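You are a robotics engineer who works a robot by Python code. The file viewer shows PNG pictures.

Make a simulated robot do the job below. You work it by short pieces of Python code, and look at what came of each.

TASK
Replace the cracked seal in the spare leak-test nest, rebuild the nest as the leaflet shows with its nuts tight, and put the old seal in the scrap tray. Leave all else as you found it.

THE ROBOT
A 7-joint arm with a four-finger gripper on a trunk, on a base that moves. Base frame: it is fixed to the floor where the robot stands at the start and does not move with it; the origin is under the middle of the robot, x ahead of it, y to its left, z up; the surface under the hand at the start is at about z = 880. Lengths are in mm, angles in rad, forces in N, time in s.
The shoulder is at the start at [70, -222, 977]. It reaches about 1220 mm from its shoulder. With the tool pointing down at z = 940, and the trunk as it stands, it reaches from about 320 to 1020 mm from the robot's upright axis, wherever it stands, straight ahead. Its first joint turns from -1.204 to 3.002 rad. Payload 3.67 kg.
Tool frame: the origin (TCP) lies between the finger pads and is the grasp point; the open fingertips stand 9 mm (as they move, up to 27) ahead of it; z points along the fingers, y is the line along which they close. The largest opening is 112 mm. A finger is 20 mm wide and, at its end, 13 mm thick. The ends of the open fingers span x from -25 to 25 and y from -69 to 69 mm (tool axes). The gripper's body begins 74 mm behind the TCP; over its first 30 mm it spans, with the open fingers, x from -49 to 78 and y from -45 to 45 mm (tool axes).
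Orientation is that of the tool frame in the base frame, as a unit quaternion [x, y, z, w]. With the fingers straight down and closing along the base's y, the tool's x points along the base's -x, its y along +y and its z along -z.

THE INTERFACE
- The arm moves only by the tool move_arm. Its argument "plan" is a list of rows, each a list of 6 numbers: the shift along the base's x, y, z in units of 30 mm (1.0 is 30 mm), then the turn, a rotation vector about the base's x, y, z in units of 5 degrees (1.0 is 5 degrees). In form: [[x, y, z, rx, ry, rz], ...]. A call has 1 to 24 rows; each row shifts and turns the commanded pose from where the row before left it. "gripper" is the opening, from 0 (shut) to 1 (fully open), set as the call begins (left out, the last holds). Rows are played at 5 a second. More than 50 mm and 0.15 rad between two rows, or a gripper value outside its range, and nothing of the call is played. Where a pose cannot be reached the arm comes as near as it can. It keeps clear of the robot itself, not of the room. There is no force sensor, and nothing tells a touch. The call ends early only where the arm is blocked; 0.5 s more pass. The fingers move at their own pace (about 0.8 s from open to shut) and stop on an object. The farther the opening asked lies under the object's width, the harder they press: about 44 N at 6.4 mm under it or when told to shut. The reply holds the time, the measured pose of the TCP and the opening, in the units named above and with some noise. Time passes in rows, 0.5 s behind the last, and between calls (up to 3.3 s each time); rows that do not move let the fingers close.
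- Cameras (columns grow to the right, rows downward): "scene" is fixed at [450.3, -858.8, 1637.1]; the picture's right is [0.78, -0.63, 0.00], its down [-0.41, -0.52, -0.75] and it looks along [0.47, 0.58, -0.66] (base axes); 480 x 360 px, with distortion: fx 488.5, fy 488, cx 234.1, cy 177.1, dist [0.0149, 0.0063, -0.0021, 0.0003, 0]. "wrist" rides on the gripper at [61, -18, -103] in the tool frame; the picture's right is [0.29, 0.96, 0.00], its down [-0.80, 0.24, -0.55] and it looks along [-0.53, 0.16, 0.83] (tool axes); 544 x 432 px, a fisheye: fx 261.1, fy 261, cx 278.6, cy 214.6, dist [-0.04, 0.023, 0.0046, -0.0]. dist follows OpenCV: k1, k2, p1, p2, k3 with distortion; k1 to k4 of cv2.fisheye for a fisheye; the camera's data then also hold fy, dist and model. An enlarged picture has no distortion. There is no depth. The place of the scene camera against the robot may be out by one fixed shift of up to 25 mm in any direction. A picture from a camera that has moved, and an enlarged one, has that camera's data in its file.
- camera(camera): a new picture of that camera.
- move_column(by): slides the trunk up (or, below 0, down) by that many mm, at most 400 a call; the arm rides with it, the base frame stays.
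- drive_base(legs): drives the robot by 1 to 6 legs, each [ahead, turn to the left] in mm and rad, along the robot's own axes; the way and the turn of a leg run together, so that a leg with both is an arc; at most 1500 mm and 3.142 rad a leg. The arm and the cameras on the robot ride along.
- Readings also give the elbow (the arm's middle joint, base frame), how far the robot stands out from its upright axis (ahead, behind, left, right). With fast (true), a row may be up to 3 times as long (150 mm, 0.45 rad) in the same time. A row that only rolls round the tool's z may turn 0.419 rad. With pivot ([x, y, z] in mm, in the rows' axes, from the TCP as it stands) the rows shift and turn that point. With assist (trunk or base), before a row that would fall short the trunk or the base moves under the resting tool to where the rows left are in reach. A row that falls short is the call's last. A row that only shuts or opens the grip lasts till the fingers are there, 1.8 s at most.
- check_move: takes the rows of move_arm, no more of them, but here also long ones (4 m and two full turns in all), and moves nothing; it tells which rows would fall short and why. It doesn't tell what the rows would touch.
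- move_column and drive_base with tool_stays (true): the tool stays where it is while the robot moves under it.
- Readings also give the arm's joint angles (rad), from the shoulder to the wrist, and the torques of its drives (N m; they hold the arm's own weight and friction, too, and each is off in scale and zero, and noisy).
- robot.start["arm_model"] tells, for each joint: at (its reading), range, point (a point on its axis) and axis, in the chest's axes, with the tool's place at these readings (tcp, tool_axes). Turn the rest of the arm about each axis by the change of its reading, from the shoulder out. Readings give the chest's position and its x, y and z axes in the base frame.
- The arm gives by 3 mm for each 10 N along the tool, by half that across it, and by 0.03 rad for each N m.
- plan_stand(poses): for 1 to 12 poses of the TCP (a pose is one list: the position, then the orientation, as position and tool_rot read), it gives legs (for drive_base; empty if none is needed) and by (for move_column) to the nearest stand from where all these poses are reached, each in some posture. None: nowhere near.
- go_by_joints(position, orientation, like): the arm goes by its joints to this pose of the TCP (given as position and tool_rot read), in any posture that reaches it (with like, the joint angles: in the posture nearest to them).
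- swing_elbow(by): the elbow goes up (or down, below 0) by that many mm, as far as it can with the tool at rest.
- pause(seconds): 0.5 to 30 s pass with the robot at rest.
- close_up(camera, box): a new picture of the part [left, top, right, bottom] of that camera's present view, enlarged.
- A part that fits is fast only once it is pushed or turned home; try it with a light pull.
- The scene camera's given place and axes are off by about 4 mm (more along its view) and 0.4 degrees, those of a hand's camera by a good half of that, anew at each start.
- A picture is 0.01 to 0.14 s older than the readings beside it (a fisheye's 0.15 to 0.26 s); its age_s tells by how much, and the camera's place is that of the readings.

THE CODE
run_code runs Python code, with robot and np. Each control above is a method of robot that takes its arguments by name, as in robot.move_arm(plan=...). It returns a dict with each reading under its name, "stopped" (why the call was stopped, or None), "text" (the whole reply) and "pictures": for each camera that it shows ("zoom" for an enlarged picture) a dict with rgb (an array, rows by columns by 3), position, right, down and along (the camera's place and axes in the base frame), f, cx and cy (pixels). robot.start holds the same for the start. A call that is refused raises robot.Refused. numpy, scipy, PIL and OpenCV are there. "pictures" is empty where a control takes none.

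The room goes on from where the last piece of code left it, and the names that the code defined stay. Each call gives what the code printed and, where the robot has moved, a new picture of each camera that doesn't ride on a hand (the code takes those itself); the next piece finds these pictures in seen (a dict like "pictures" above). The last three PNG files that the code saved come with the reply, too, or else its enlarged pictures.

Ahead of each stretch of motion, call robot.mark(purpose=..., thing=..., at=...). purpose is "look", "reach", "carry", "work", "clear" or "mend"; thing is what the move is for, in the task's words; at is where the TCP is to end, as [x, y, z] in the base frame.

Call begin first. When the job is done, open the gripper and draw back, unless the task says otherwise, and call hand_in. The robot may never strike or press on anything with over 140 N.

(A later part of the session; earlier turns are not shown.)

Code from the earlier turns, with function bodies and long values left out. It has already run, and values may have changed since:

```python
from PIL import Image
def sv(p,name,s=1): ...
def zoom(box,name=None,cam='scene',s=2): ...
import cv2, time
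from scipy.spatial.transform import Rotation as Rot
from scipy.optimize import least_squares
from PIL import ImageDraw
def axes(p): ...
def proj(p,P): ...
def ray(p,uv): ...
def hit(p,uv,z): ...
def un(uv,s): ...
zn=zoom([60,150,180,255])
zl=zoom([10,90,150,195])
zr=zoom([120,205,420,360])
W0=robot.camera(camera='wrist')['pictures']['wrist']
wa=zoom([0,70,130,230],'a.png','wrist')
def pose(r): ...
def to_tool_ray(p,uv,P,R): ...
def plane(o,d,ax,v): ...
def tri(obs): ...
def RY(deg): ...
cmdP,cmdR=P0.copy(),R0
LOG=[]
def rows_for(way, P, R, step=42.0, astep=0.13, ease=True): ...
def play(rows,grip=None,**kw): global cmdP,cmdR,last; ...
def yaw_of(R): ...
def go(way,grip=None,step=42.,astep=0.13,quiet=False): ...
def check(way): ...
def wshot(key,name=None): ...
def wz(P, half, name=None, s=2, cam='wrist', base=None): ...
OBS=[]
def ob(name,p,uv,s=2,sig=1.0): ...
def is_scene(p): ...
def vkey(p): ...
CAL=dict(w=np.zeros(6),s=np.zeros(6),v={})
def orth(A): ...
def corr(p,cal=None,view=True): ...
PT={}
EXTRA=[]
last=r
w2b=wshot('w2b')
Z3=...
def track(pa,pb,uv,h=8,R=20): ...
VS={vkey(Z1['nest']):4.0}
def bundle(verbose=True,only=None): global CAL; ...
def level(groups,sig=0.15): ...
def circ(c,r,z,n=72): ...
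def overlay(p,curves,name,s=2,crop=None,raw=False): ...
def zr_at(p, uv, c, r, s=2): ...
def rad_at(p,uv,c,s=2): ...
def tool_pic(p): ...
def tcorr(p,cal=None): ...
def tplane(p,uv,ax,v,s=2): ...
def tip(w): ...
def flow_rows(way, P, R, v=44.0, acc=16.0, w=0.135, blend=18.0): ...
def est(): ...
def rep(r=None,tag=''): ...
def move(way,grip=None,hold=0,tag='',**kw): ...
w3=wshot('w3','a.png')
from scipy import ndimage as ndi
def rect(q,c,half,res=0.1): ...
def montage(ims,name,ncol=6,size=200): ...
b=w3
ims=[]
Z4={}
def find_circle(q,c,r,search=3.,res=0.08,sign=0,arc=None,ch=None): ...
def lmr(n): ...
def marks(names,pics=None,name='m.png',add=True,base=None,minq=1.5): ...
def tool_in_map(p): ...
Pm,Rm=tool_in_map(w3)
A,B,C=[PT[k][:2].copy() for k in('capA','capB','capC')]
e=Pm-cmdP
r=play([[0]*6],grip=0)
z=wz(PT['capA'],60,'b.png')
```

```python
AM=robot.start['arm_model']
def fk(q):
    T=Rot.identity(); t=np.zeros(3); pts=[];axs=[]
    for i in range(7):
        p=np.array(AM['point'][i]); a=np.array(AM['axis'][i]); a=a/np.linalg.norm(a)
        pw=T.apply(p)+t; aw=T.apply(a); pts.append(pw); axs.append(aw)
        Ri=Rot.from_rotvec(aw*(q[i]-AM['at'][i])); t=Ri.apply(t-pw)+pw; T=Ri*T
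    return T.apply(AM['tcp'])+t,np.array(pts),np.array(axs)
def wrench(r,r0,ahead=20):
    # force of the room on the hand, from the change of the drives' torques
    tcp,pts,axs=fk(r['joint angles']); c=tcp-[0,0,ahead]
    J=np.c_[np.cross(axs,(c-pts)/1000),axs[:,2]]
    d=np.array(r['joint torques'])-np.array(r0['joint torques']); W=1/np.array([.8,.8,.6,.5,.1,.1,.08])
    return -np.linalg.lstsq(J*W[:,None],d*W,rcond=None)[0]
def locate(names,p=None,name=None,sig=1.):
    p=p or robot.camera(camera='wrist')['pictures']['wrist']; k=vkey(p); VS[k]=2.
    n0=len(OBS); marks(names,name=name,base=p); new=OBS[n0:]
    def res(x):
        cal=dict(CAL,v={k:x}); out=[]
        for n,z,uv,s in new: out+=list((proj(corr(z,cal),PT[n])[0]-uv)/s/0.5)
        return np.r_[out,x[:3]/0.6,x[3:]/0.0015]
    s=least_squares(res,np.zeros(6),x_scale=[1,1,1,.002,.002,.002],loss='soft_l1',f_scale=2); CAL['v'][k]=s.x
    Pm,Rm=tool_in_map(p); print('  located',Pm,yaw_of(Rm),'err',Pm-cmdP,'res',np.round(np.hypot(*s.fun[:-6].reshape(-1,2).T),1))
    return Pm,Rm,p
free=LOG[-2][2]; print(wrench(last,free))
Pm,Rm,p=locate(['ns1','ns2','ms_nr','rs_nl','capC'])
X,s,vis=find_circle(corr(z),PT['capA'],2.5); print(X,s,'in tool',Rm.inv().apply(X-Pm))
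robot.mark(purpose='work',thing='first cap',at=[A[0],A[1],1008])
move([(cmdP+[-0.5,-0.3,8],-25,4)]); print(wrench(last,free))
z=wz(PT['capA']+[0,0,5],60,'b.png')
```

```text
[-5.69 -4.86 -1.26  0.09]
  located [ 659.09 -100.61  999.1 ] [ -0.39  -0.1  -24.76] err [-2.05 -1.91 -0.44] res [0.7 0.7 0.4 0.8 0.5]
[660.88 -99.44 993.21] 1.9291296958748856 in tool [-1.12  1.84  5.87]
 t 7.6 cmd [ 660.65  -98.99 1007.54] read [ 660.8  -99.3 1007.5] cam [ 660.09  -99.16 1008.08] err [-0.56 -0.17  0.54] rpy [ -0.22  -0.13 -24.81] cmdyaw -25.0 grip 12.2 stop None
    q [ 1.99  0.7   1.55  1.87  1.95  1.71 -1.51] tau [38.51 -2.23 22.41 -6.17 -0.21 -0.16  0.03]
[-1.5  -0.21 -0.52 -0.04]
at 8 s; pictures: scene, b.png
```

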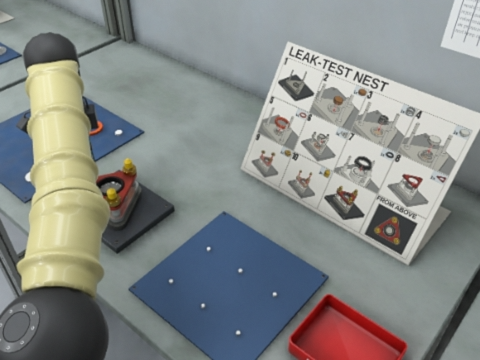

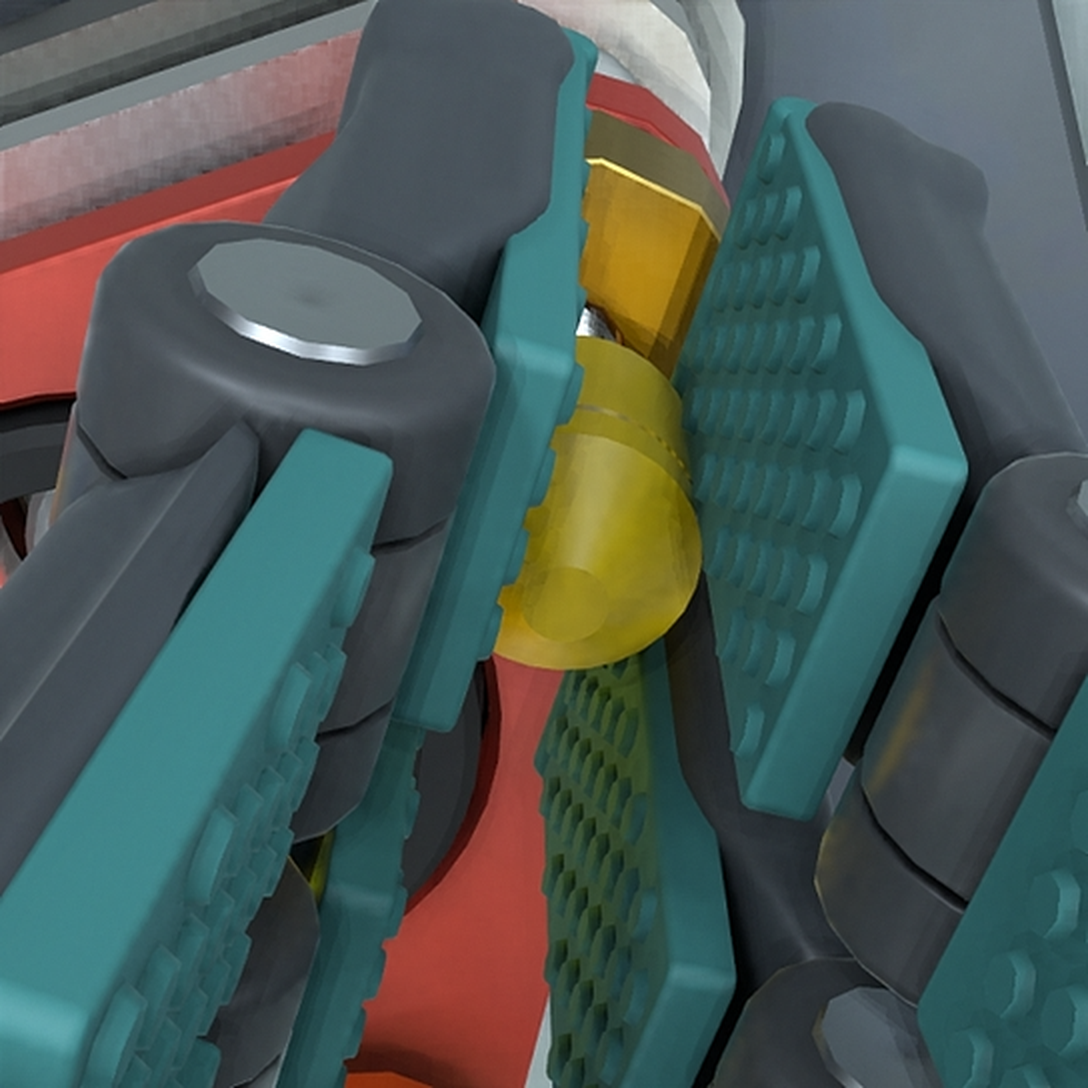

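```python
robot.mark(purpose='carry',thing='first cap',at=[783,-346,911])
move([(np.r_[cmdP[:2],1048],-25,30),(np.r_[PT['p1'][:2]+[-15,45],1035],-25),(np.r_[PT['p1'][:2]+[0,0],960],-25),(np.r_[PT['p1'][:2],926],-25,25)],hold=1,blend=30)
p=wshot('h','a.png')
z=wz(cmdP-[0,0,25],60,'b.png')
print(marks(['rs_nl','p2','p3','p4','p5','p6','ns2','rs_fr'],add=False,name='c.png'))
```

```text
t 11.0 cmd [ 783.08 -346.31  926.  ] read [ 782.6 -346.   926.9] cam [ 781.05 -344.15  927.15] err [-2.03  2.16  1.15] rpy [ -0.06  -0.16 -24.83] cmdyaw -25.0 grip 11.5 stop None
    q [ 1.93  0.93  1.4   1.62  1.78  1.67 -2.02] tau [38.94 -6.16 24.53 -2.28 -0.02  0.07  0.01]
Traceback (most recent call last):
  File "code24", line 6, in <module>
    print(marks(['rs_nl','p2','p3','p4','p5','p6','ns2','rs_fr'],add=False,name='c.png'))
          ~~~~~^^^^^^^^^^^^^^^^^^^^^^^^^^^^^^^^^^^^^^^^^^^^^^^^^^^^^^^^^^^^^^^^^^^^^^^^^
  File "code21", line 28, in marks
    z=pics[n] if pics else wz(PT[n],45,base=base); q=corr(z); r,sg=lmr(n)
                           ~~^^^^^^^^^^^^^^^^^^^^
  File "code9", line 7, in wz
    r=robot.close_up(camera=cam,box=[int(round(v)) for v in box]); p=r['pictures']['zoom']
Refused: -39 is not a number from 0 to 432
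at 11 s; pictures: scene, a.png, b.png
```

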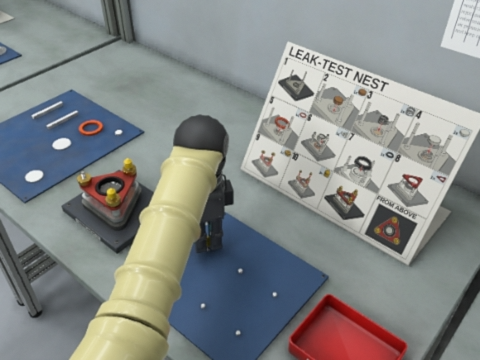

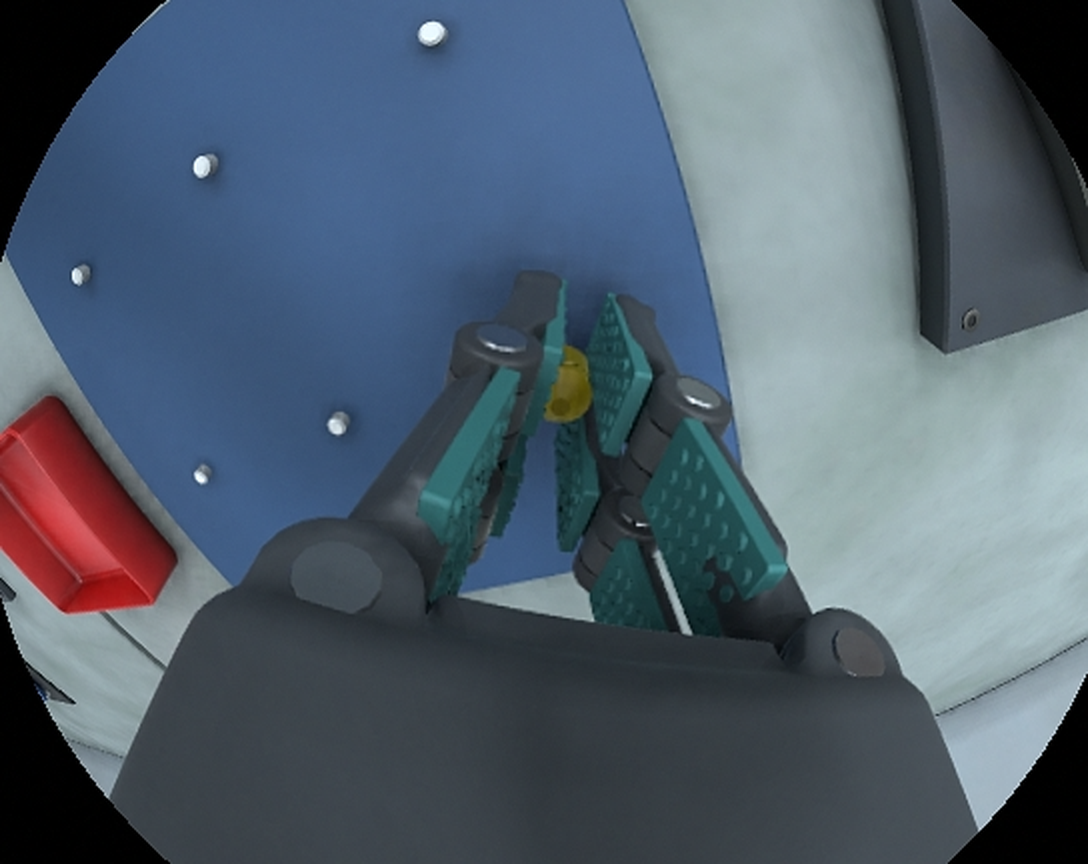

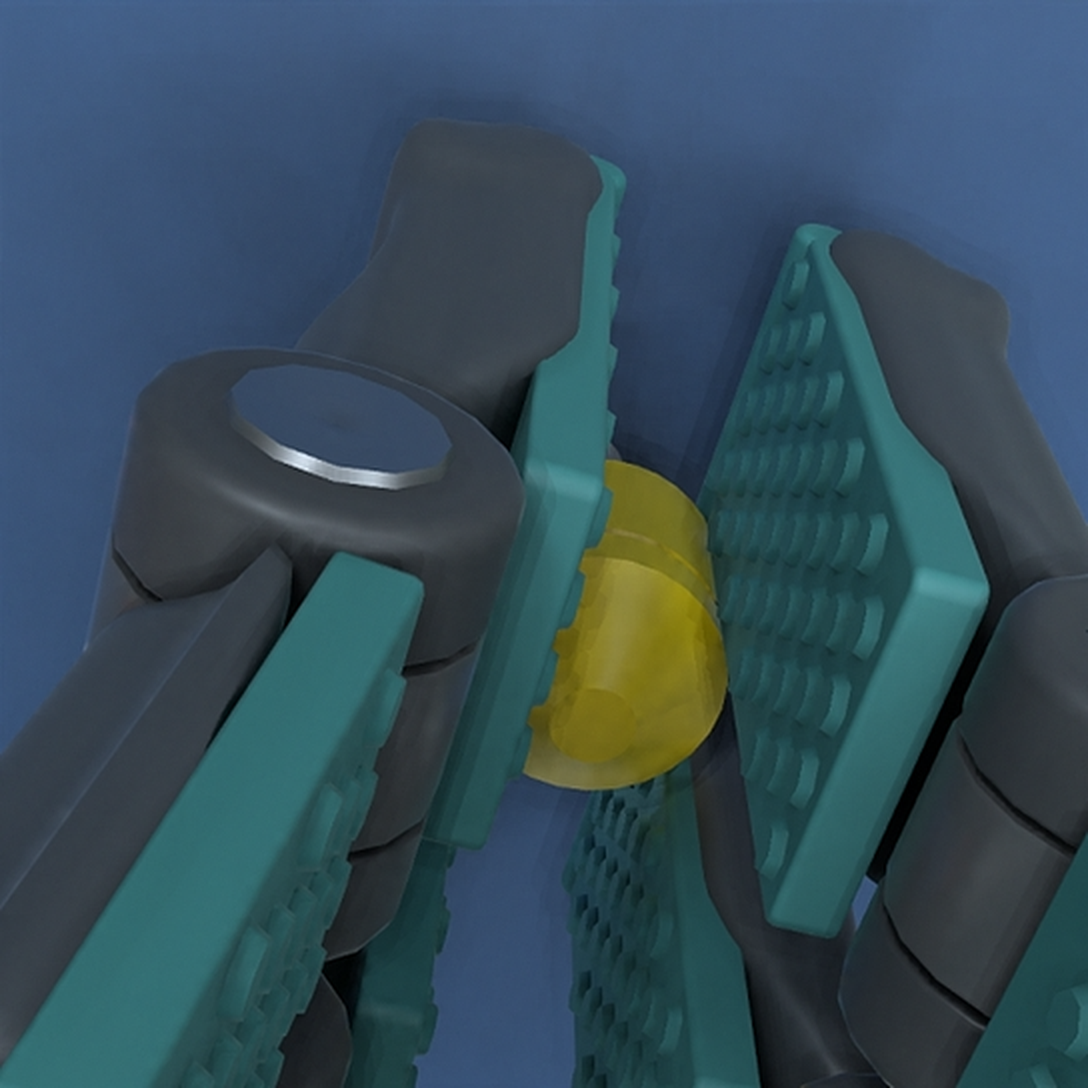

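```python
def visible(n,p,m=12):
    u=proj(corr(p),PT[n])[0]; return m<u[0]<544-m and m<u[1]<432-m and np.hypot(u[0]-278.6,u[1]-214.6)<280
zc=z; ims=[]; ZP={}
for n in ['p2','p3','p4','p5','p6','ns3']:
    ZP[n]=wz(PT[n],45,base=p); im,g=rect(corr(ZP[n]),PT[n],10,0.05); ims.append((n,im))
montage(ims,'a.png',3,400)
def tfind(z,c,r,**kw):
    # circle across the tool's axis, in the tool frame
    return find_circle(tcorr(z),np.array(c,float),r,**kw)
X,s,v1=tfind(zc,[-1,1,5.9],2.5); print(X,s)
X,s,v2=tfind(zc,[-1,1,12],8,arc=[(-10,110)]); print(X,s)
X,s,v3=tfind(zc,[-1,1,25],8,arc=[(-10,70)]); print(X,s)
montage([('top',v1),('sh',v2),('bot',v3)],'b.png',3,400)
print([tplane(zc,uv,0,x) for uv,x in [((805,226),24),((697,497),5),((620,165),24),((565,872),-24)]])
```

```text
[-2.46  1.94  5.9 ] 1.9302768991538894
[-2.68  2.12 12.  ] 2.79724753894535
[-2.28  1.96 25.  ] 3.3271977928423824
[array([24.  ,  6.78, 22.01]), array([ 5.  ,  6.64, 24.28]), array([24.  , -4.38, 23.07]), array([-24.  ,   6.55,  22.78])]
at 11 s; pictures: a.png, b.png
```

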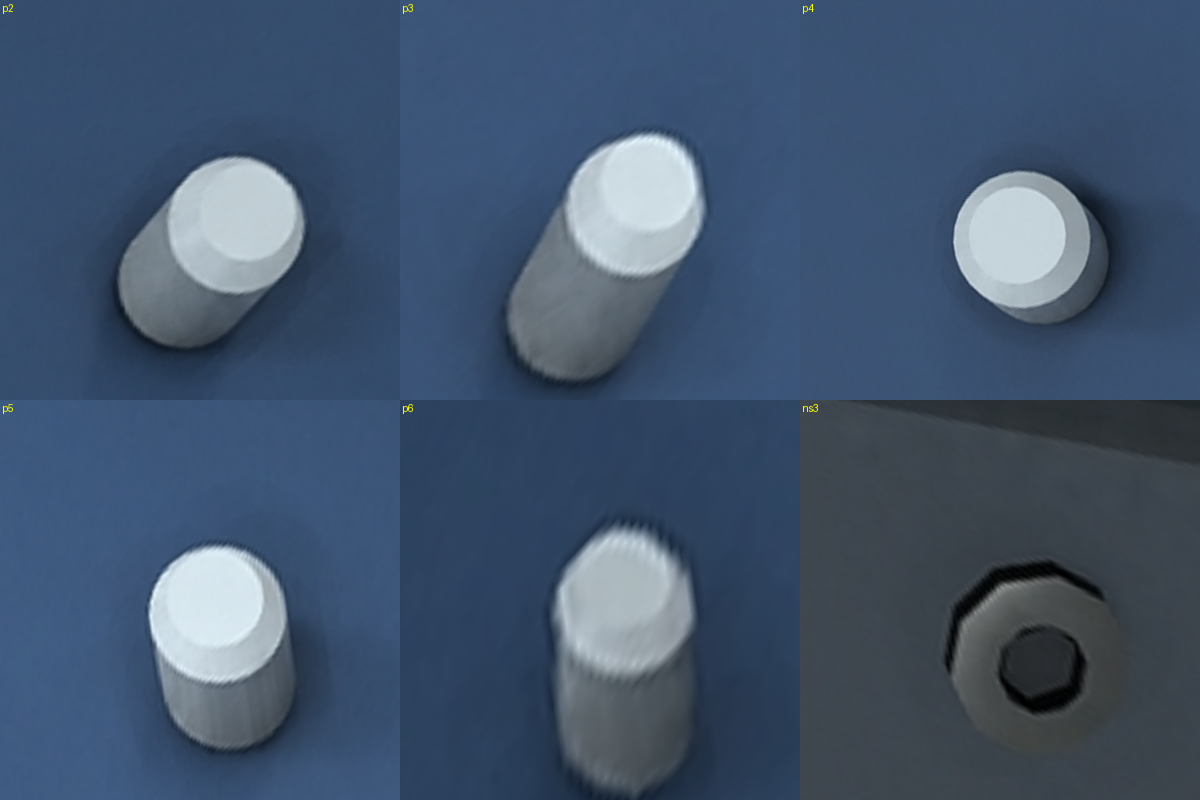

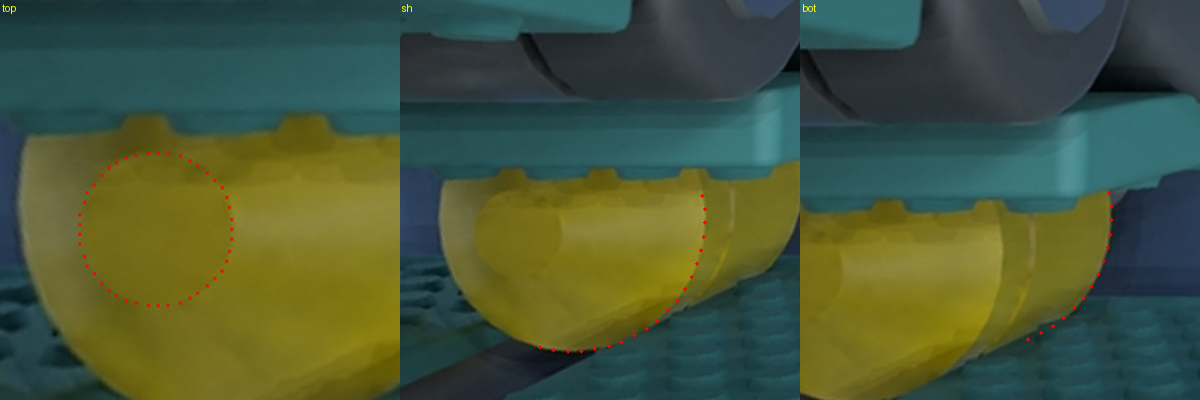

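```python
def marks(names,pics=None,name='m.png',add=True,base=None,minq=1.5,search=4.):
    base=base or robot.camera(camera='wrist')['pictures']['wrist']; ims=[]; out={}
    for n in names:
        if not pics and not visible(n,base): continue
        z=pics[n] if pics else wz(PT[n],45,base=base); q=corr(z); r,sg=lmr(n); c=PT[n].copy()
        if n[0]=='p': r=3.4; c[2]-=1
        X,s,vis=find_circle(q,c,r,sign=sg,search=search); X[2]=PT[n][2]; ims.append((n+' %.1f'%s,vis)); out[n]=X-PT[n]
        if add and s>minq: OBS.append((n,z,proj(q,X)[0],max(1.,0.12*z['f']/np.linalg.norm(X-q['position'])/0.5)))
    if name: montage(ims,name,6,170)
    return out
OBS[:]=[o for o in OBS if not (o[0][0]=='p' and any(o[1] is v for v in Z4.values()))]
marks(['p1','p2','p4','p5','p6'],Z4,name=None)
VS[vkey(p)]=2.; marks(list(ZP),ZP)
uvcap=proj(tcorr(zc),[-2.5,2.0,5.9])[0]
def axis_prior(cal,X):
    q=tcorr(zc,cal); h=plane(q['position'],ray(q,uvcap),2,5.9); return list(h[:2]/0.4)
EXTRA.append(axis_prior)
bundle()
Pm,Rm=tool_in_map(p); print(Pm,yaw_of(Rm),'err',Pm-cmdP)
X,s,v3=tfind(zc,[0,0,25],8,arc=[(-10,70)]); print(X,s)
```

```text
wrist [-0.86 -1.21 -0.12] [ 0.27 -0.04 -0.13] scene [-10.56  21.37  11.13] [ 0.09 -0.24 -0.1 ] cost 27.184550103426574
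  view (np.float64(482.3), np.float64(311.2), np.float64(1158.8)) [-0.36  0.01 -0.08] [ 0.01 -0.09 -0.06]
  view (np.float64(560.8), np.float64(120.7), np.float64(1163.8)) [ 2.75 -0.3  -0.79] [0.02 0.05 0.07]
  view (np.float64(588.2), np.float64(-71.3), np.float64(1163.7)) [ 0.8  -0.06 -0.52] [-0.11 -0.03 -0.03]
  view (np.float64(596.0), np.float64(-90.2), np.float64(1102.4)) [-0.3   0.24 -0.07] [-0.02  0.07  0.07]
  view (np.float64(596.2), np.float64(-91.2), np.float64(1132.8)) [-0.17  0.7   0.53] [0.07 0.02 0.01]
  view (np.float64(717.4), np.float64(-334.9), np.float64(1030.1)) [-0.15 -0.86  0.34] [ 0.08  0.02 -0.03]
b1a [686.41 295.2  893.93] [0.5, 0.4, 1.7]
b1b [773.44 311.54 894.  ] [0.3, 0.7, 0.3]
b2a [698.96 228.56 893.94] [0.3, 0.4, 0.2, 1.5]
b2b [786.01 245.27 893.99] [0.6, 0.4, 0.4]
capA [658.58 -99.89 993.31] [0.5, 0.4, 0.5]
capB [ 743.17 -129.72  993.4 ] [0.7, 0.9, 0.3]
capC [ 675.03 -188.27  993.32] [0.8, 0.3, 0.3]
d1 [698.39 146.5  887.79] [0.6, 0.6]
d2 [600.83  72.16 887.78] [0.5, 0.4, 0.5]
ms_fl [820.87 363.55 885.65] [0.9, 0.7, 1.2]
ms_nr [558.92  16.81 885.69] [0.2, 1.3, 0.9, 0.4, 0.3]
ns1 [620.58 -73.26 897.4 ] [0.9, 0.6, 0.4, 0.2, 0.5, 0.4]
ns2 [ 649.29 -226.28  897.42] [0.9, 0.3, 0.2, 0.3]
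ns3 [ 777.32 -201.87  897.42] [0.1, 0.5, 0.2]
ns4 [748.68 -49.28 897.43] [0.3, 0.1]
p1 [ 780.84 -345.04  890.29] [0.6, 0.7, 0.6, 0.6]
p2 [ 795.59 -423.42  890.25] [0.5, 0.4, 0.3, 0.1]
p3 [ 810.15 -501.41  890.29] [0.5, 0.3, 0.1]
p4 [ 683.02 -363.72  890.33] [0.1, 0.9, 0.6, 0.2]
p5 [ 697.73 -441.98  890.31] [0.4, 0.5, 0.3, 0.1]
p6 [ 712.42 -520.21  890.28] [0.4, 0.9, 0.4, 0.2]
rs_fr [ 908.35 -526.13  885.71] [0.6, 0.5]
rs_nl [ 624.4  -332.31  885.65] [0.5, 0.9, 0.9, 0.4]
small [829.21 100.38 889.54] [0.1, 0.1]
[ 780.37 -344.15  926.29] [ -0.08  -0.08 -24.79] err [-2.71  2.16  0.29]
[ 0.08  0.   25.  ] 3.011643892428073
at 11 s; pictures: m.png
```

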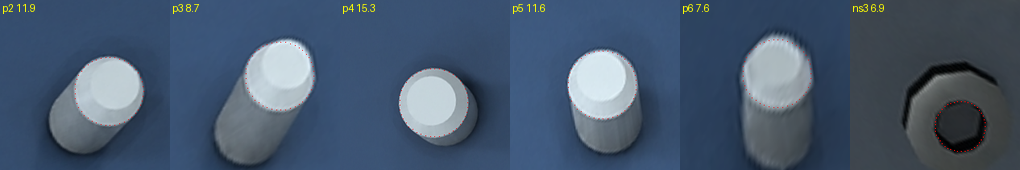

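```python
A,B,C=[PT[k][:2].copy() for k in('capA','capB','capC')]; CEN=(A+B+C)/3
free=last; e=Pm-cmdP; tg=PT['p1'][:2]
move([(np.r_[tg,920]-e,-25,8),(np.r_[tg,912]-e,-25,4)]); print(wrench(last,free))
Pm,Rm,p=locate(['p2','p3','p4','p5','p6','ns3']); print(Pm[:2]-tg)
z=wz(cmdP-[0,0,25],60,'b.png')
```

```text
t 12.2 cmd [ 783.55 -347.2   911.71] read [ 784.  -346.3  912.4] cam [ 783.34 -346.21  912.32] err [-0.2   0.99  0.62] rpy [ -0.16  -0.07 -24.71] cmdyaw -25.0 grip 11.5 stop None
    q [ 1.92  0.94  1.39  1.63  1.78  1.66 -2.02] tau [37.4  -6.03 22.76 -2.6   0.08 -0.16  0.04]
[-0.57 -0.67  2.85  0.05]
  located [ 781.28 -345.    912.7 ] [ -0.07  -0.02 -24.79] err [-2.26  2.19  1.  ] res [0.2 0.5 0.6 0.2 0.2]
[0.44 0.03]
at 12 s; pictures: scene, b.png
```

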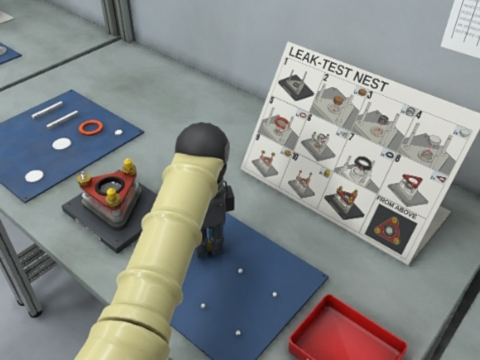

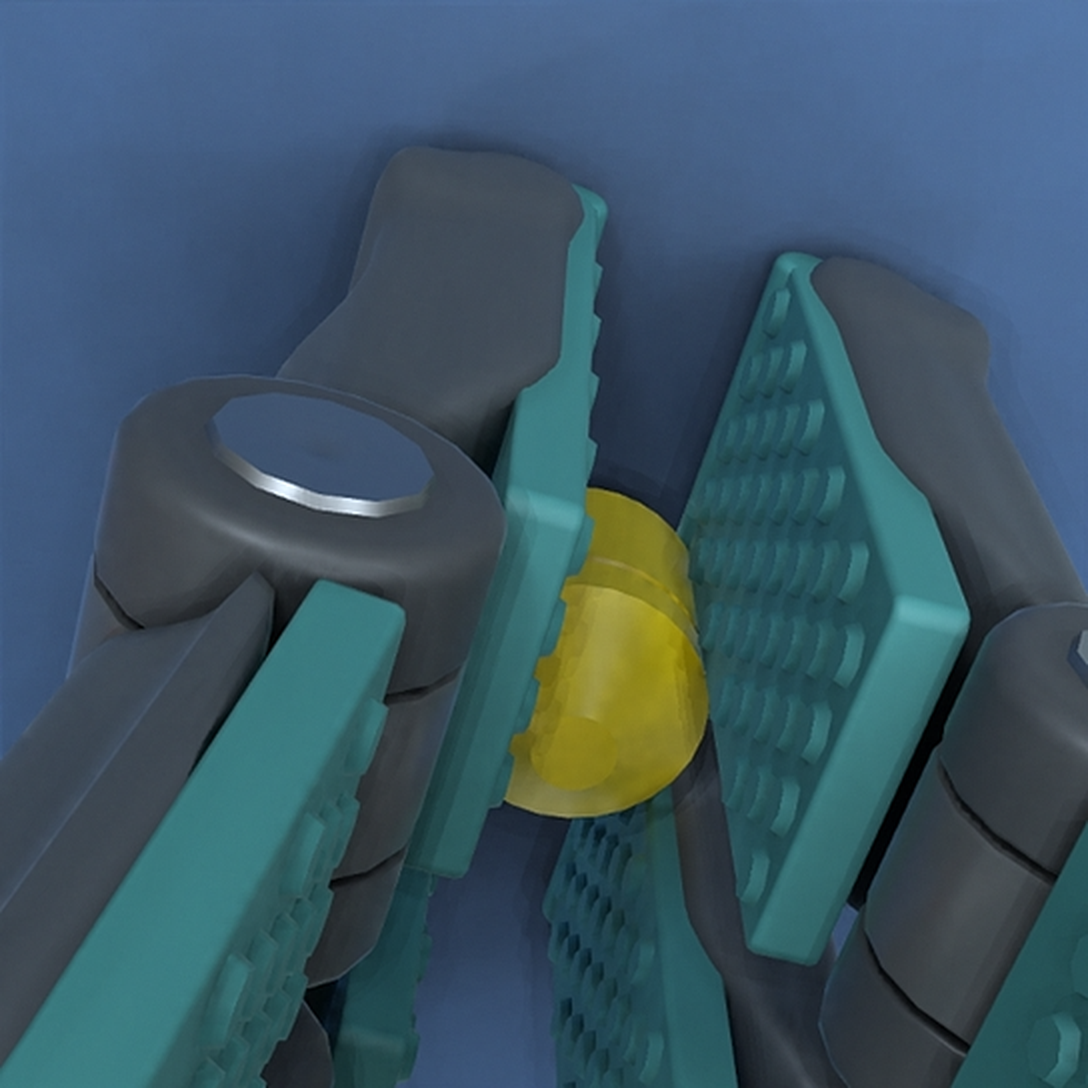

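```python
robot.mark(purpose='clear',thing='first cap',at=[781,-345,950])
play([[0]*6],grip=34)
z=wz(cmdP-[0,0,25],60,'b.png')
robot.mark(purpose='reach',thing='second cap',at=[B[0],B[1],1001])
move([(np.r_[cmdP[:2],965],-25,30),(np.r_[cmdP[:2]+[-12,65],1048],-25),(np.r_[B,1045],-25),(np.r_[B,1028],-25,20)],blend=30)
wshot('h','a.png')
```

```text
t 16.2 cmd [ 743.17 -129.72 1028.  ] read [ 743.6 -129.3 1027.5] cam [ 742.44 -129.66 1028.05] err [-0.73  0.06  0.05] rpy [ -0.04   0.03 -24.92] cmdyaw -25.0 grip 33.4 stop None
    q [ 2.03  0.66  1.47  1.65  1.95  1.72 -1.7 ] tau [40.08 -1.61 23.1  -4.47  0.01 -0.12  0.01]
at 16 s; pictures: scene, b.png, a.png
```

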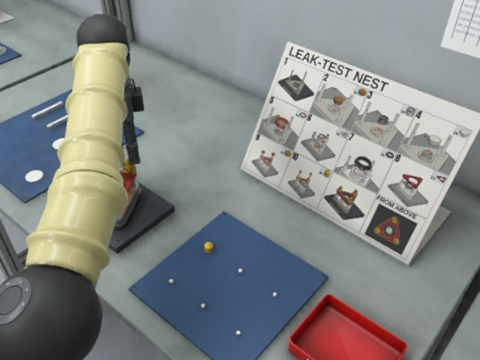

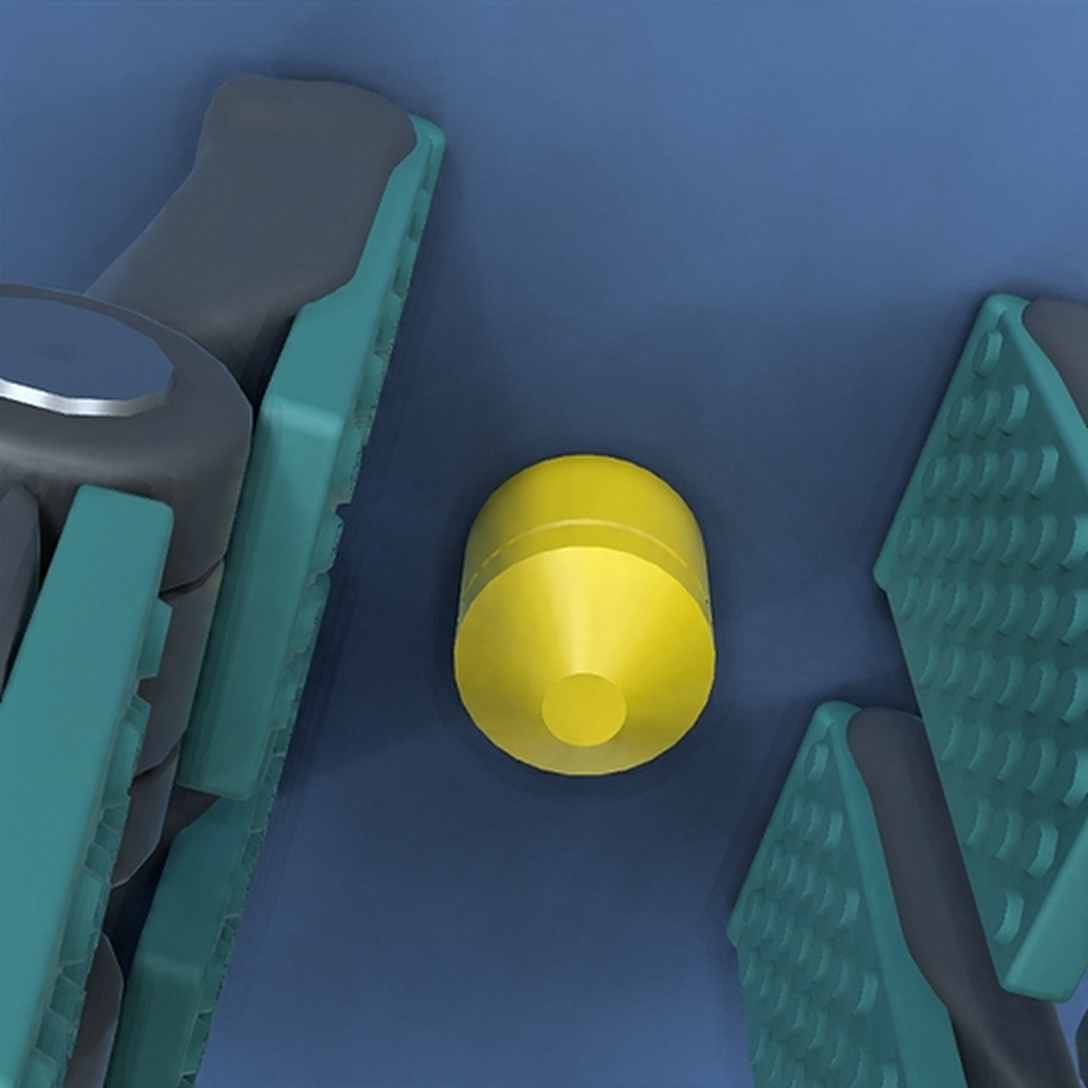

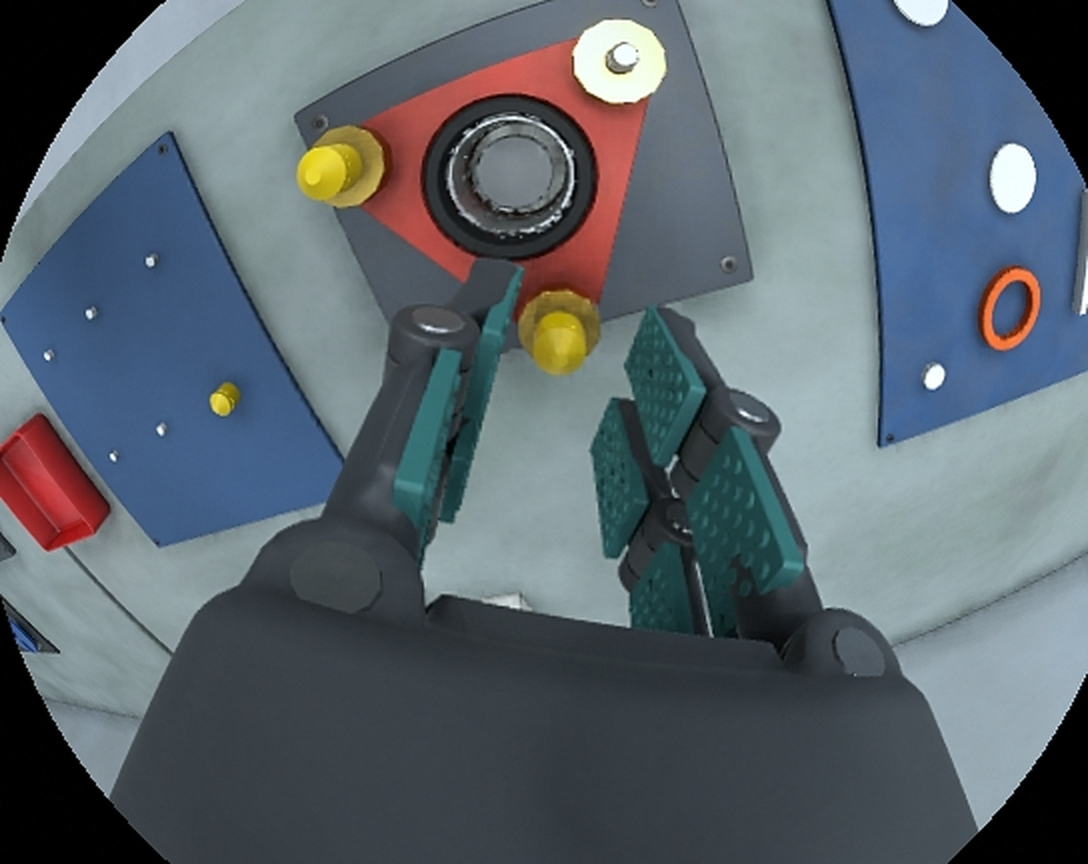

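```python
Pm,Rm,p=locate(['ns2','ns4','capB','capC','rs_nl','p4','p5','p2'],name='m.png')
Z5=dict(top=zoom([135,0,345,195],'a.png','wrist'),stud=zoom([270,0,350,70],'b.png','wrist'))
print({k:(v['f'],v['cx'],v['cy']) for k,v in Z5.items()})
```

```text
located [ 742.17 -129.42 1027.68] [ -0.15   0.08 -25.04] err [-0.99  0.29 -0.32] res [0.9 1.2 0.8 0.6 0.3 0.8 0.2 0.9]
{'top': (444.6, 386.4, 577.4), 'stud': (1045.0, 95.4, 1198.8)}
at 16 s; pictures: m.png, a.png, b.png
```

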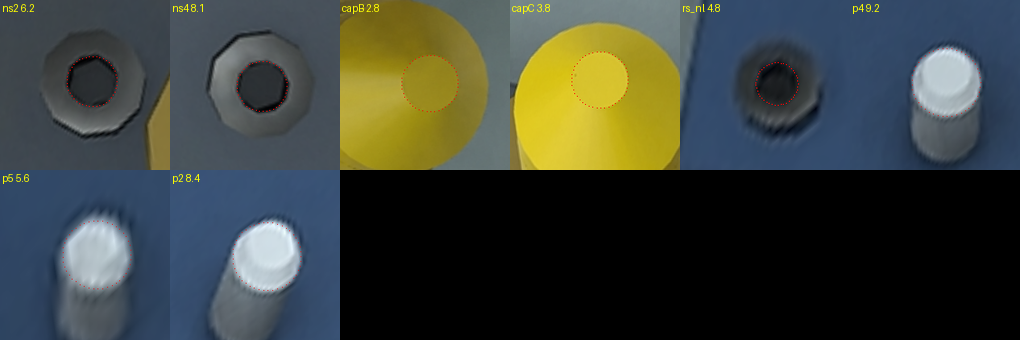

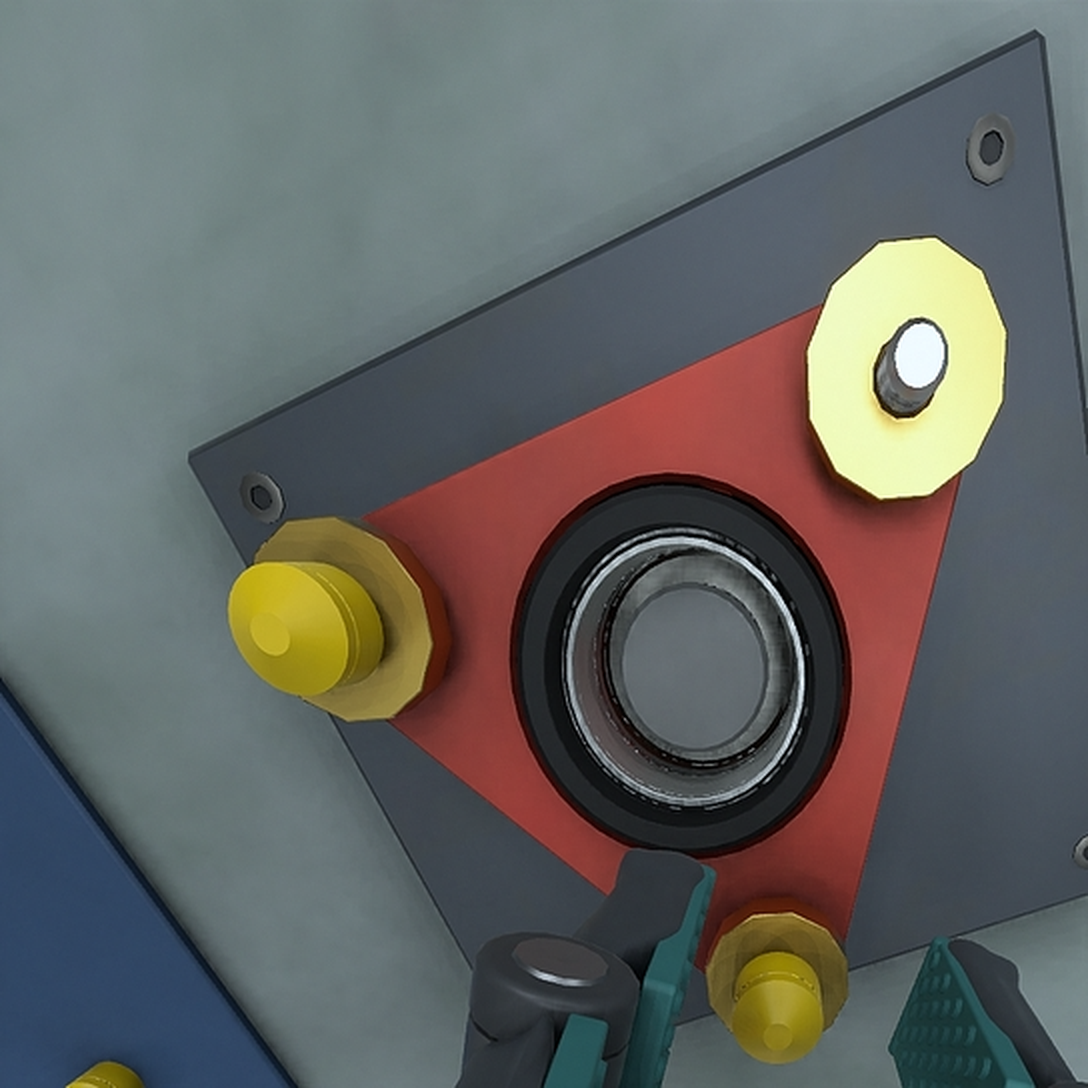

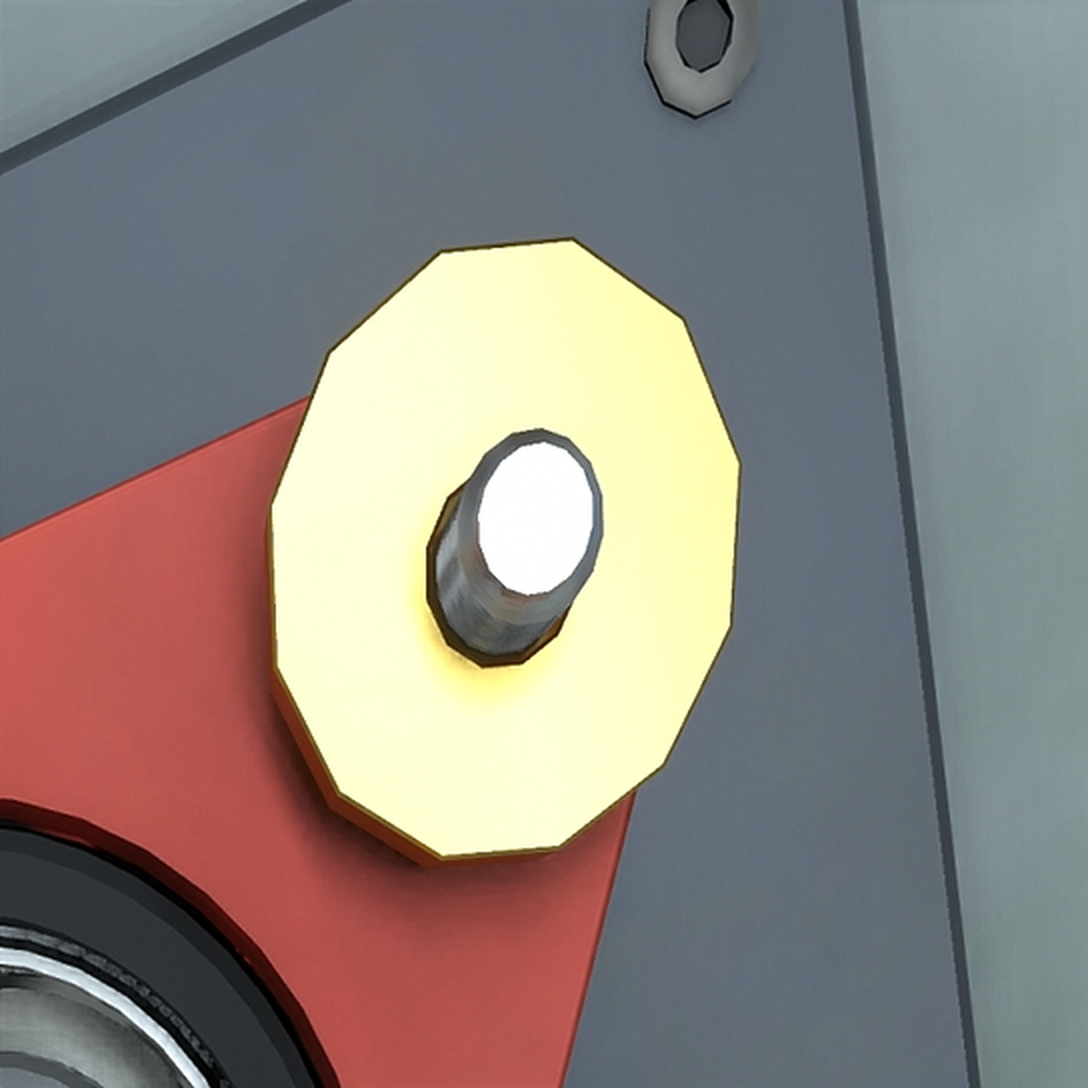

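```python
def descend(tg,z,e,yaw,v=12,lead=None):
    zz=cmdP[2]+e[2]; lead=lead if lead is not None else min(10,0.45*(zz-z))
    return move([(np.r_[tg,zz-lead]-e,yaw,v),(np.r_[tg,z]-e,yaw,v)],blend=4)
def grip(w=0,tag='grip'):
    f=last; r=play([[0]*6],grip=w); print(tag,'width',r['grip_width'],'wrench',wrench(r,f)); return r
def cap_in_hand(name=None,z0=7.7):
    z=wz(cmdP-[0,0,20],60); X,s,v1=tfind(z,[0,0,z0],2.5); X2,s2,v2=tfind(z,[0,0,z0+6.1],8,arc=[(-10,130)]); X3,s3,v3=tfind(z,[0,0,z0+19.1],8,arc=[(-10,70)])
    print('  cap in hand: top',X,round(s,1),'shoulder',X2,round(s2,1),'bottom',X3,round(s3,1))
    if name: montage([('top',v1),('sh',v2),('bot',v3)],name,3,300)
    return X,X2,X3
descend(B,1001,Pm-cmdP,-25); free=last
grip(); Pm,Rm,p=locate(['ns2','ns4','capC','rs_nl','p4','p5']); cap_in_hand(z0=Pm[2]-993.35)
robot.mark(purpose='carry',thing='second cap',at=[*PT['p2'][:2],912])
tg=PT['p2'][:2]
move([(np.r_[cmdP[:2],1014],-25,5),(np.r_[cmdP[:2],1050],-25,30),(np.r_[tg+[-12,70],1040],-25),(np.r_[tg+[2,-2],965],-25),(np.r_[tg+[2,-2],927],-25,25)],blend=30)
Pm,Rm,p=locate(['p3','p4','p5','p6','ns3','rs_fr'],name='m.png'); cap_in_hand('b.png'); sv(p,'a.png',2)
```

```text
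t 17.2 cmd [ 744.16 -130.01 1001.32] read [ 744.7 -129.9 1001.4] cam [ 744.11 -131.21 1001.57] err [-0.05 -1.2   0.24] rpy [ -0.19  -0.02 -24.97] cmdyaw -25.0 grip 33.4 stop None
    q [ 2.01  0.67  1.45  1.68  1.93  1.69 -1.69] tau [41.29 -2.33 23.15 -3.94  0.02  0.    0.06]
grip width 10.8 wrench [-2.08 -0.68 -0.27  0.04]
  located [ 743.58 -129.46 1001.48] [ -0.11   0.09 -25.01] err [-0.58  0.55  0.16] res [0.8 1.  1.1 1.3 0.3 0.7]
  cap in hand: top [ 0.46 -0.26  8.13] 1.9 shoulder [ 0.16 -0.24 14.23] 2.9 bottom [ 0.24 -0.24 27.23] 2.9
 t 21.0 cmd [ 797.59 -425.42  927.  ] read [ 798.2 -423.9  928.3] cam [ 796.71 -425.3   927.84] err [-0.88  0.12  0.84] rpy [ -0.12  -0.07 -25.12] cmdyaw -25.0 grip 10.8 stop None
    q [ 1.99  0.98  1.3   1.52  1.8   1.66 -2.18] tau [37.31 -9.62 23.41 -2.62  0.01 -0.17 -0.01]
  located [ 797.18 -423.09  929.88] [ -0.23   0.28 -25.25] err [-0.42  2.32  2.88] res [9.5 2.3 3.9 5.7]
  cap in hand: top [ 0.38 -0.1   7.7 ] 2.0 shoulder [-0.08 -0.08 13.8 ] 2.9 bottom [ 0.16 -0.48 26.8 ] 2.6
at 21 s; pictures: scene, m.png, b.png, a.png
```

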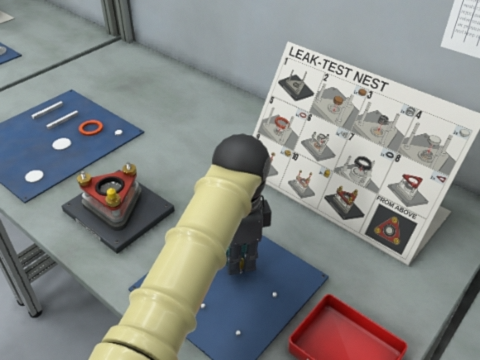

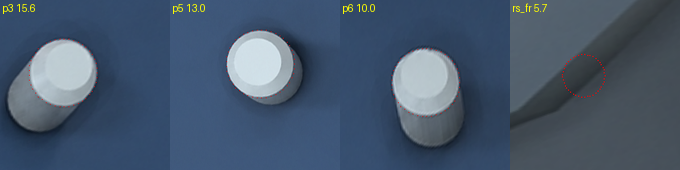

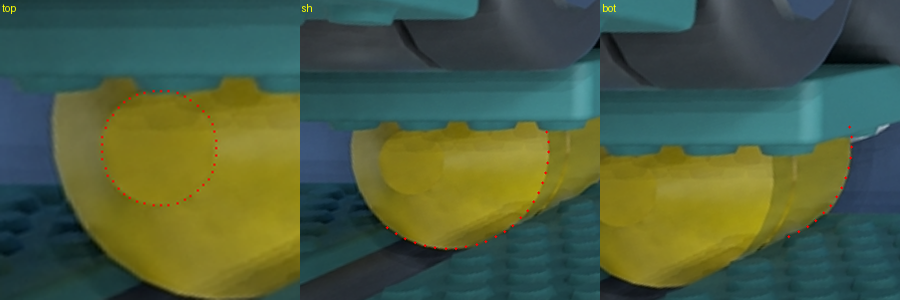

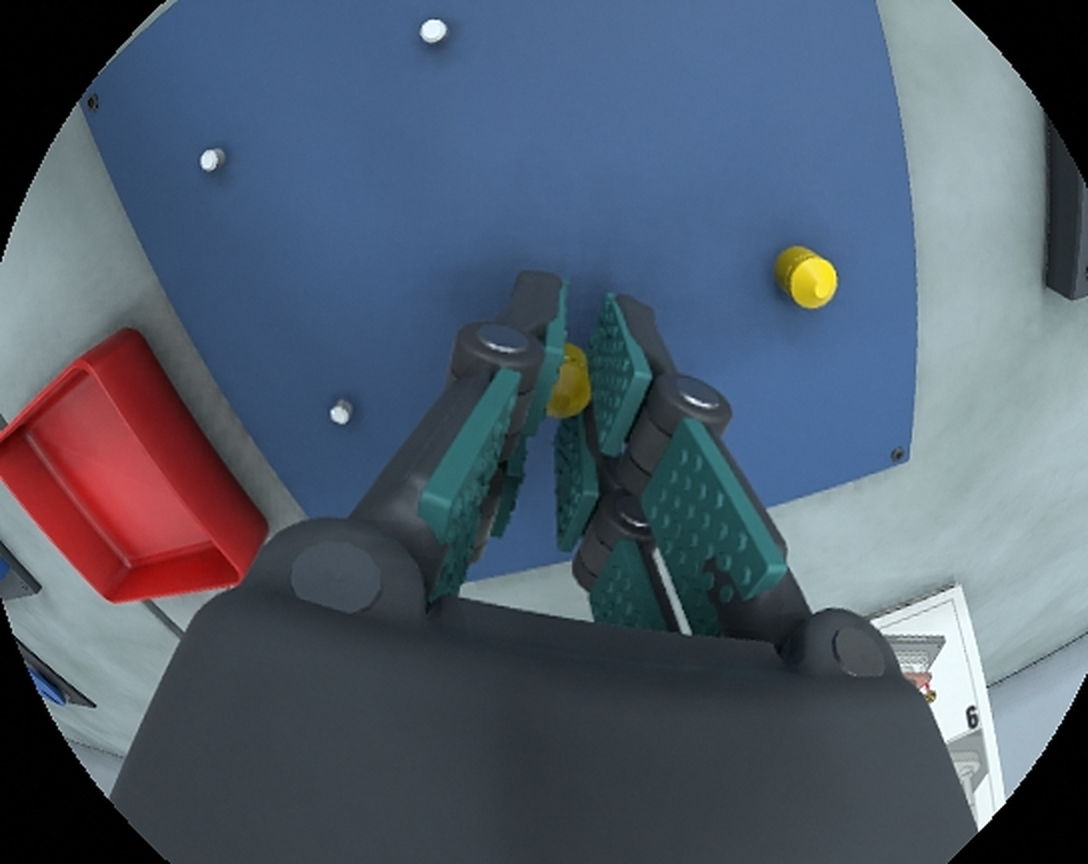

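```python
def handmask(w):
    M=np.zeros((432,544),np.uint8); q=tcorr(W0)
    cv2.fillPoly(M,[np.array([(55,432),(95,310),(120,295),(145,260),(190,260),(214,297),(390,318),(415,300),(447,325),(492,432)])],1)
    t=tip(w)
    for s in (1,-1):
        for box in ([(x,s*y,z) for x in(-25,25) for y,z in((w/2,t),(w/2+13,t),(w/2,t-55),(w/2+24,t-55),(w/2+24,t-42))],
                    [(x,s*y,z) for x in(-25,25) for y,z in((w/2+3,t-50),(w/2+24,t-48),(17,-77),(40,-77))]):
            cv2.fillConvexPoly(M,cv2.convexHull(proj(q,box).astype(np.int32)),1)
    return cv2.dilate(M,np.ones((9,9),np.uint8))
def visible(n,p,m=10):
    u=proj(corr(p),PT[n])[0]
    return m<u[0]<544-m and m<u[1]<432-m and np.hypot(u[0]-278.6,u[1]-214.6)<288 and not handmask(last['grip_width'])[int(u[1]),int(u[0])]
k=vkey(p); OBS[:]=[o for o in OBS if vkey(o[1])!=k]; CAL['v'].pop(k,None)
zs=PT['rs_fr'][2]
PT['rs_fl']=hit(corr(zr),un((333,241),2),zs); PT['rs_nr']=hit(corr(Z3['pegs']),[o for o in OBS if o[0]=='rs_nr'][0][2],zs)
PT['ms_fr']=hit(corr(zl),un((888,279),2),zs); PT['ms_nl']=hit(corr(wa),un((1017,772),2),zs)
last=robot.pause(seconds=0.5)
Pm,Rm,p=locate(['p3','p4','p5','p6','ns3','rs_fr','rs_fl','rs_nr'],name='m.png')
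bundle(only=['p1','p2','p3','p4','p5','p6','capA','capB','capC','rs_fl','rs_nr'])
Pm,Rm=tool_in_map(p); print(Pm,yaw_of(Rm),'err',Pm-cmdP)
```

```text
located [ 796.65 -422.24  928.92] [ -0.02   0.01 -25.  ] err [-0.94  3.17  1.92] res [1.9 3.6 0.9 1.4]
wrist [-0.81 -1.25  0.53] [ 0.25 -0.05 -0.12] scene [-9.48 21.28  7.55] [ 0.06 -0.2  -0.14] cost 44.04280441927959
  view (np.float64(482.3), np.float64(311.2), np.float64(1158.8)) [-0.15 -0.02 -0.16] [ 0.02 -0.06 -0.07]
  view (np.float64(560.8), np.float64(120.7), np.float64(1163.8)) [ 2.8  -0.38 -0.87] [0.01 0.04 0.05]
  view (np.float64(588.2), np.float64(-71.3), np.float64(1163.7)) [ 0.52 -0.11 -0.6 ] [-0.16 -0.03 -0.05]
  view (np.float64(596.0), np.float64(-90.2), np.float64(1102.4)) [-0.71  0.21 -0.01] [-0.05  0.09  0.07]
  view (np.float64(596.2), np.float64(-91.2), np.float64(1132.8)) [-0.49  0.66  0.49] [ 0.03  0.02 -0.01]
  view (np.float64(679.1), np.float64(-120.5), np.float64(1131.2)) [ 0.07 -0.19  0.07] [-0.01 -0.13  0.05]
  view (np.float64(679.2), np.float64(-121.1), np.float64(1105.0)) [0.69 0.8  0.8 ] [ 0.06  0.01 -0.03]
  view (np.float64(717.4), np.float64(-334.9), np.float64(1030.1)) [-1.01 -0.33  0.85] [ 0.09 -0.02 -0.08]
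  view (np.float64(719.9), np.float64(-337.0), np.float64(1015.4)) [-0.05 -1.02 -0.98] [ 0.04 -0.01  0.08]
  view (np.float64(733.7), np.float64(-415.4), np.float64(1031.2)) [ 0.7   0.12 -0.16] [-0.01  0.12  0.01]
capA [ 659.07 -100.24  992.58] [0.6, 0.5, 0.7]
capB [ 743.88 -130.12  992.67] [0.5, 1.0, 0.3, 0.3]
capC [ 675.53 -188.83  992.6 ] [1.2, 0.2, 0.5, 0.6, 0.6]
p1 [ 781.98 -346.28  889.14] [0.6, 0.8, 0.7, 0.7]
p2 [ 796.84 -424.86  889.12] [0.7, 0.4, 0.5, 0.2, 0.3, 0.0]
p3 [ 811.57 -503.28  889.14] [0.4, 0.5, 0.4, 0.3]
p4 [ 683.84 -364.94  889.19] [0.3, 0.9, 0.4, 0.3, 0.4, 0.5]
p5 [ 698.61 -443.55  889.16] [0.4, 0.8, 0.2, 0.0, 0.5, 0.1, 0.3, 0.1]
p6 [ 713.37 -522.29  889.1 ] [0.3, 1.6, 0.3, 0.1, 0.1, 0.4]
rs_fl [ 864.98 -287.92  884.44] [1.2, 0.1]
rs_nr [ 670.05 -572.9   884.45] [0.8, 0.3]
[ 797.22 -424.07  928.31] [ -0.03  -0.02 -25.07] err [-0.37  1.35  1.31]
at 22 s; pictures: scene, m.png
```

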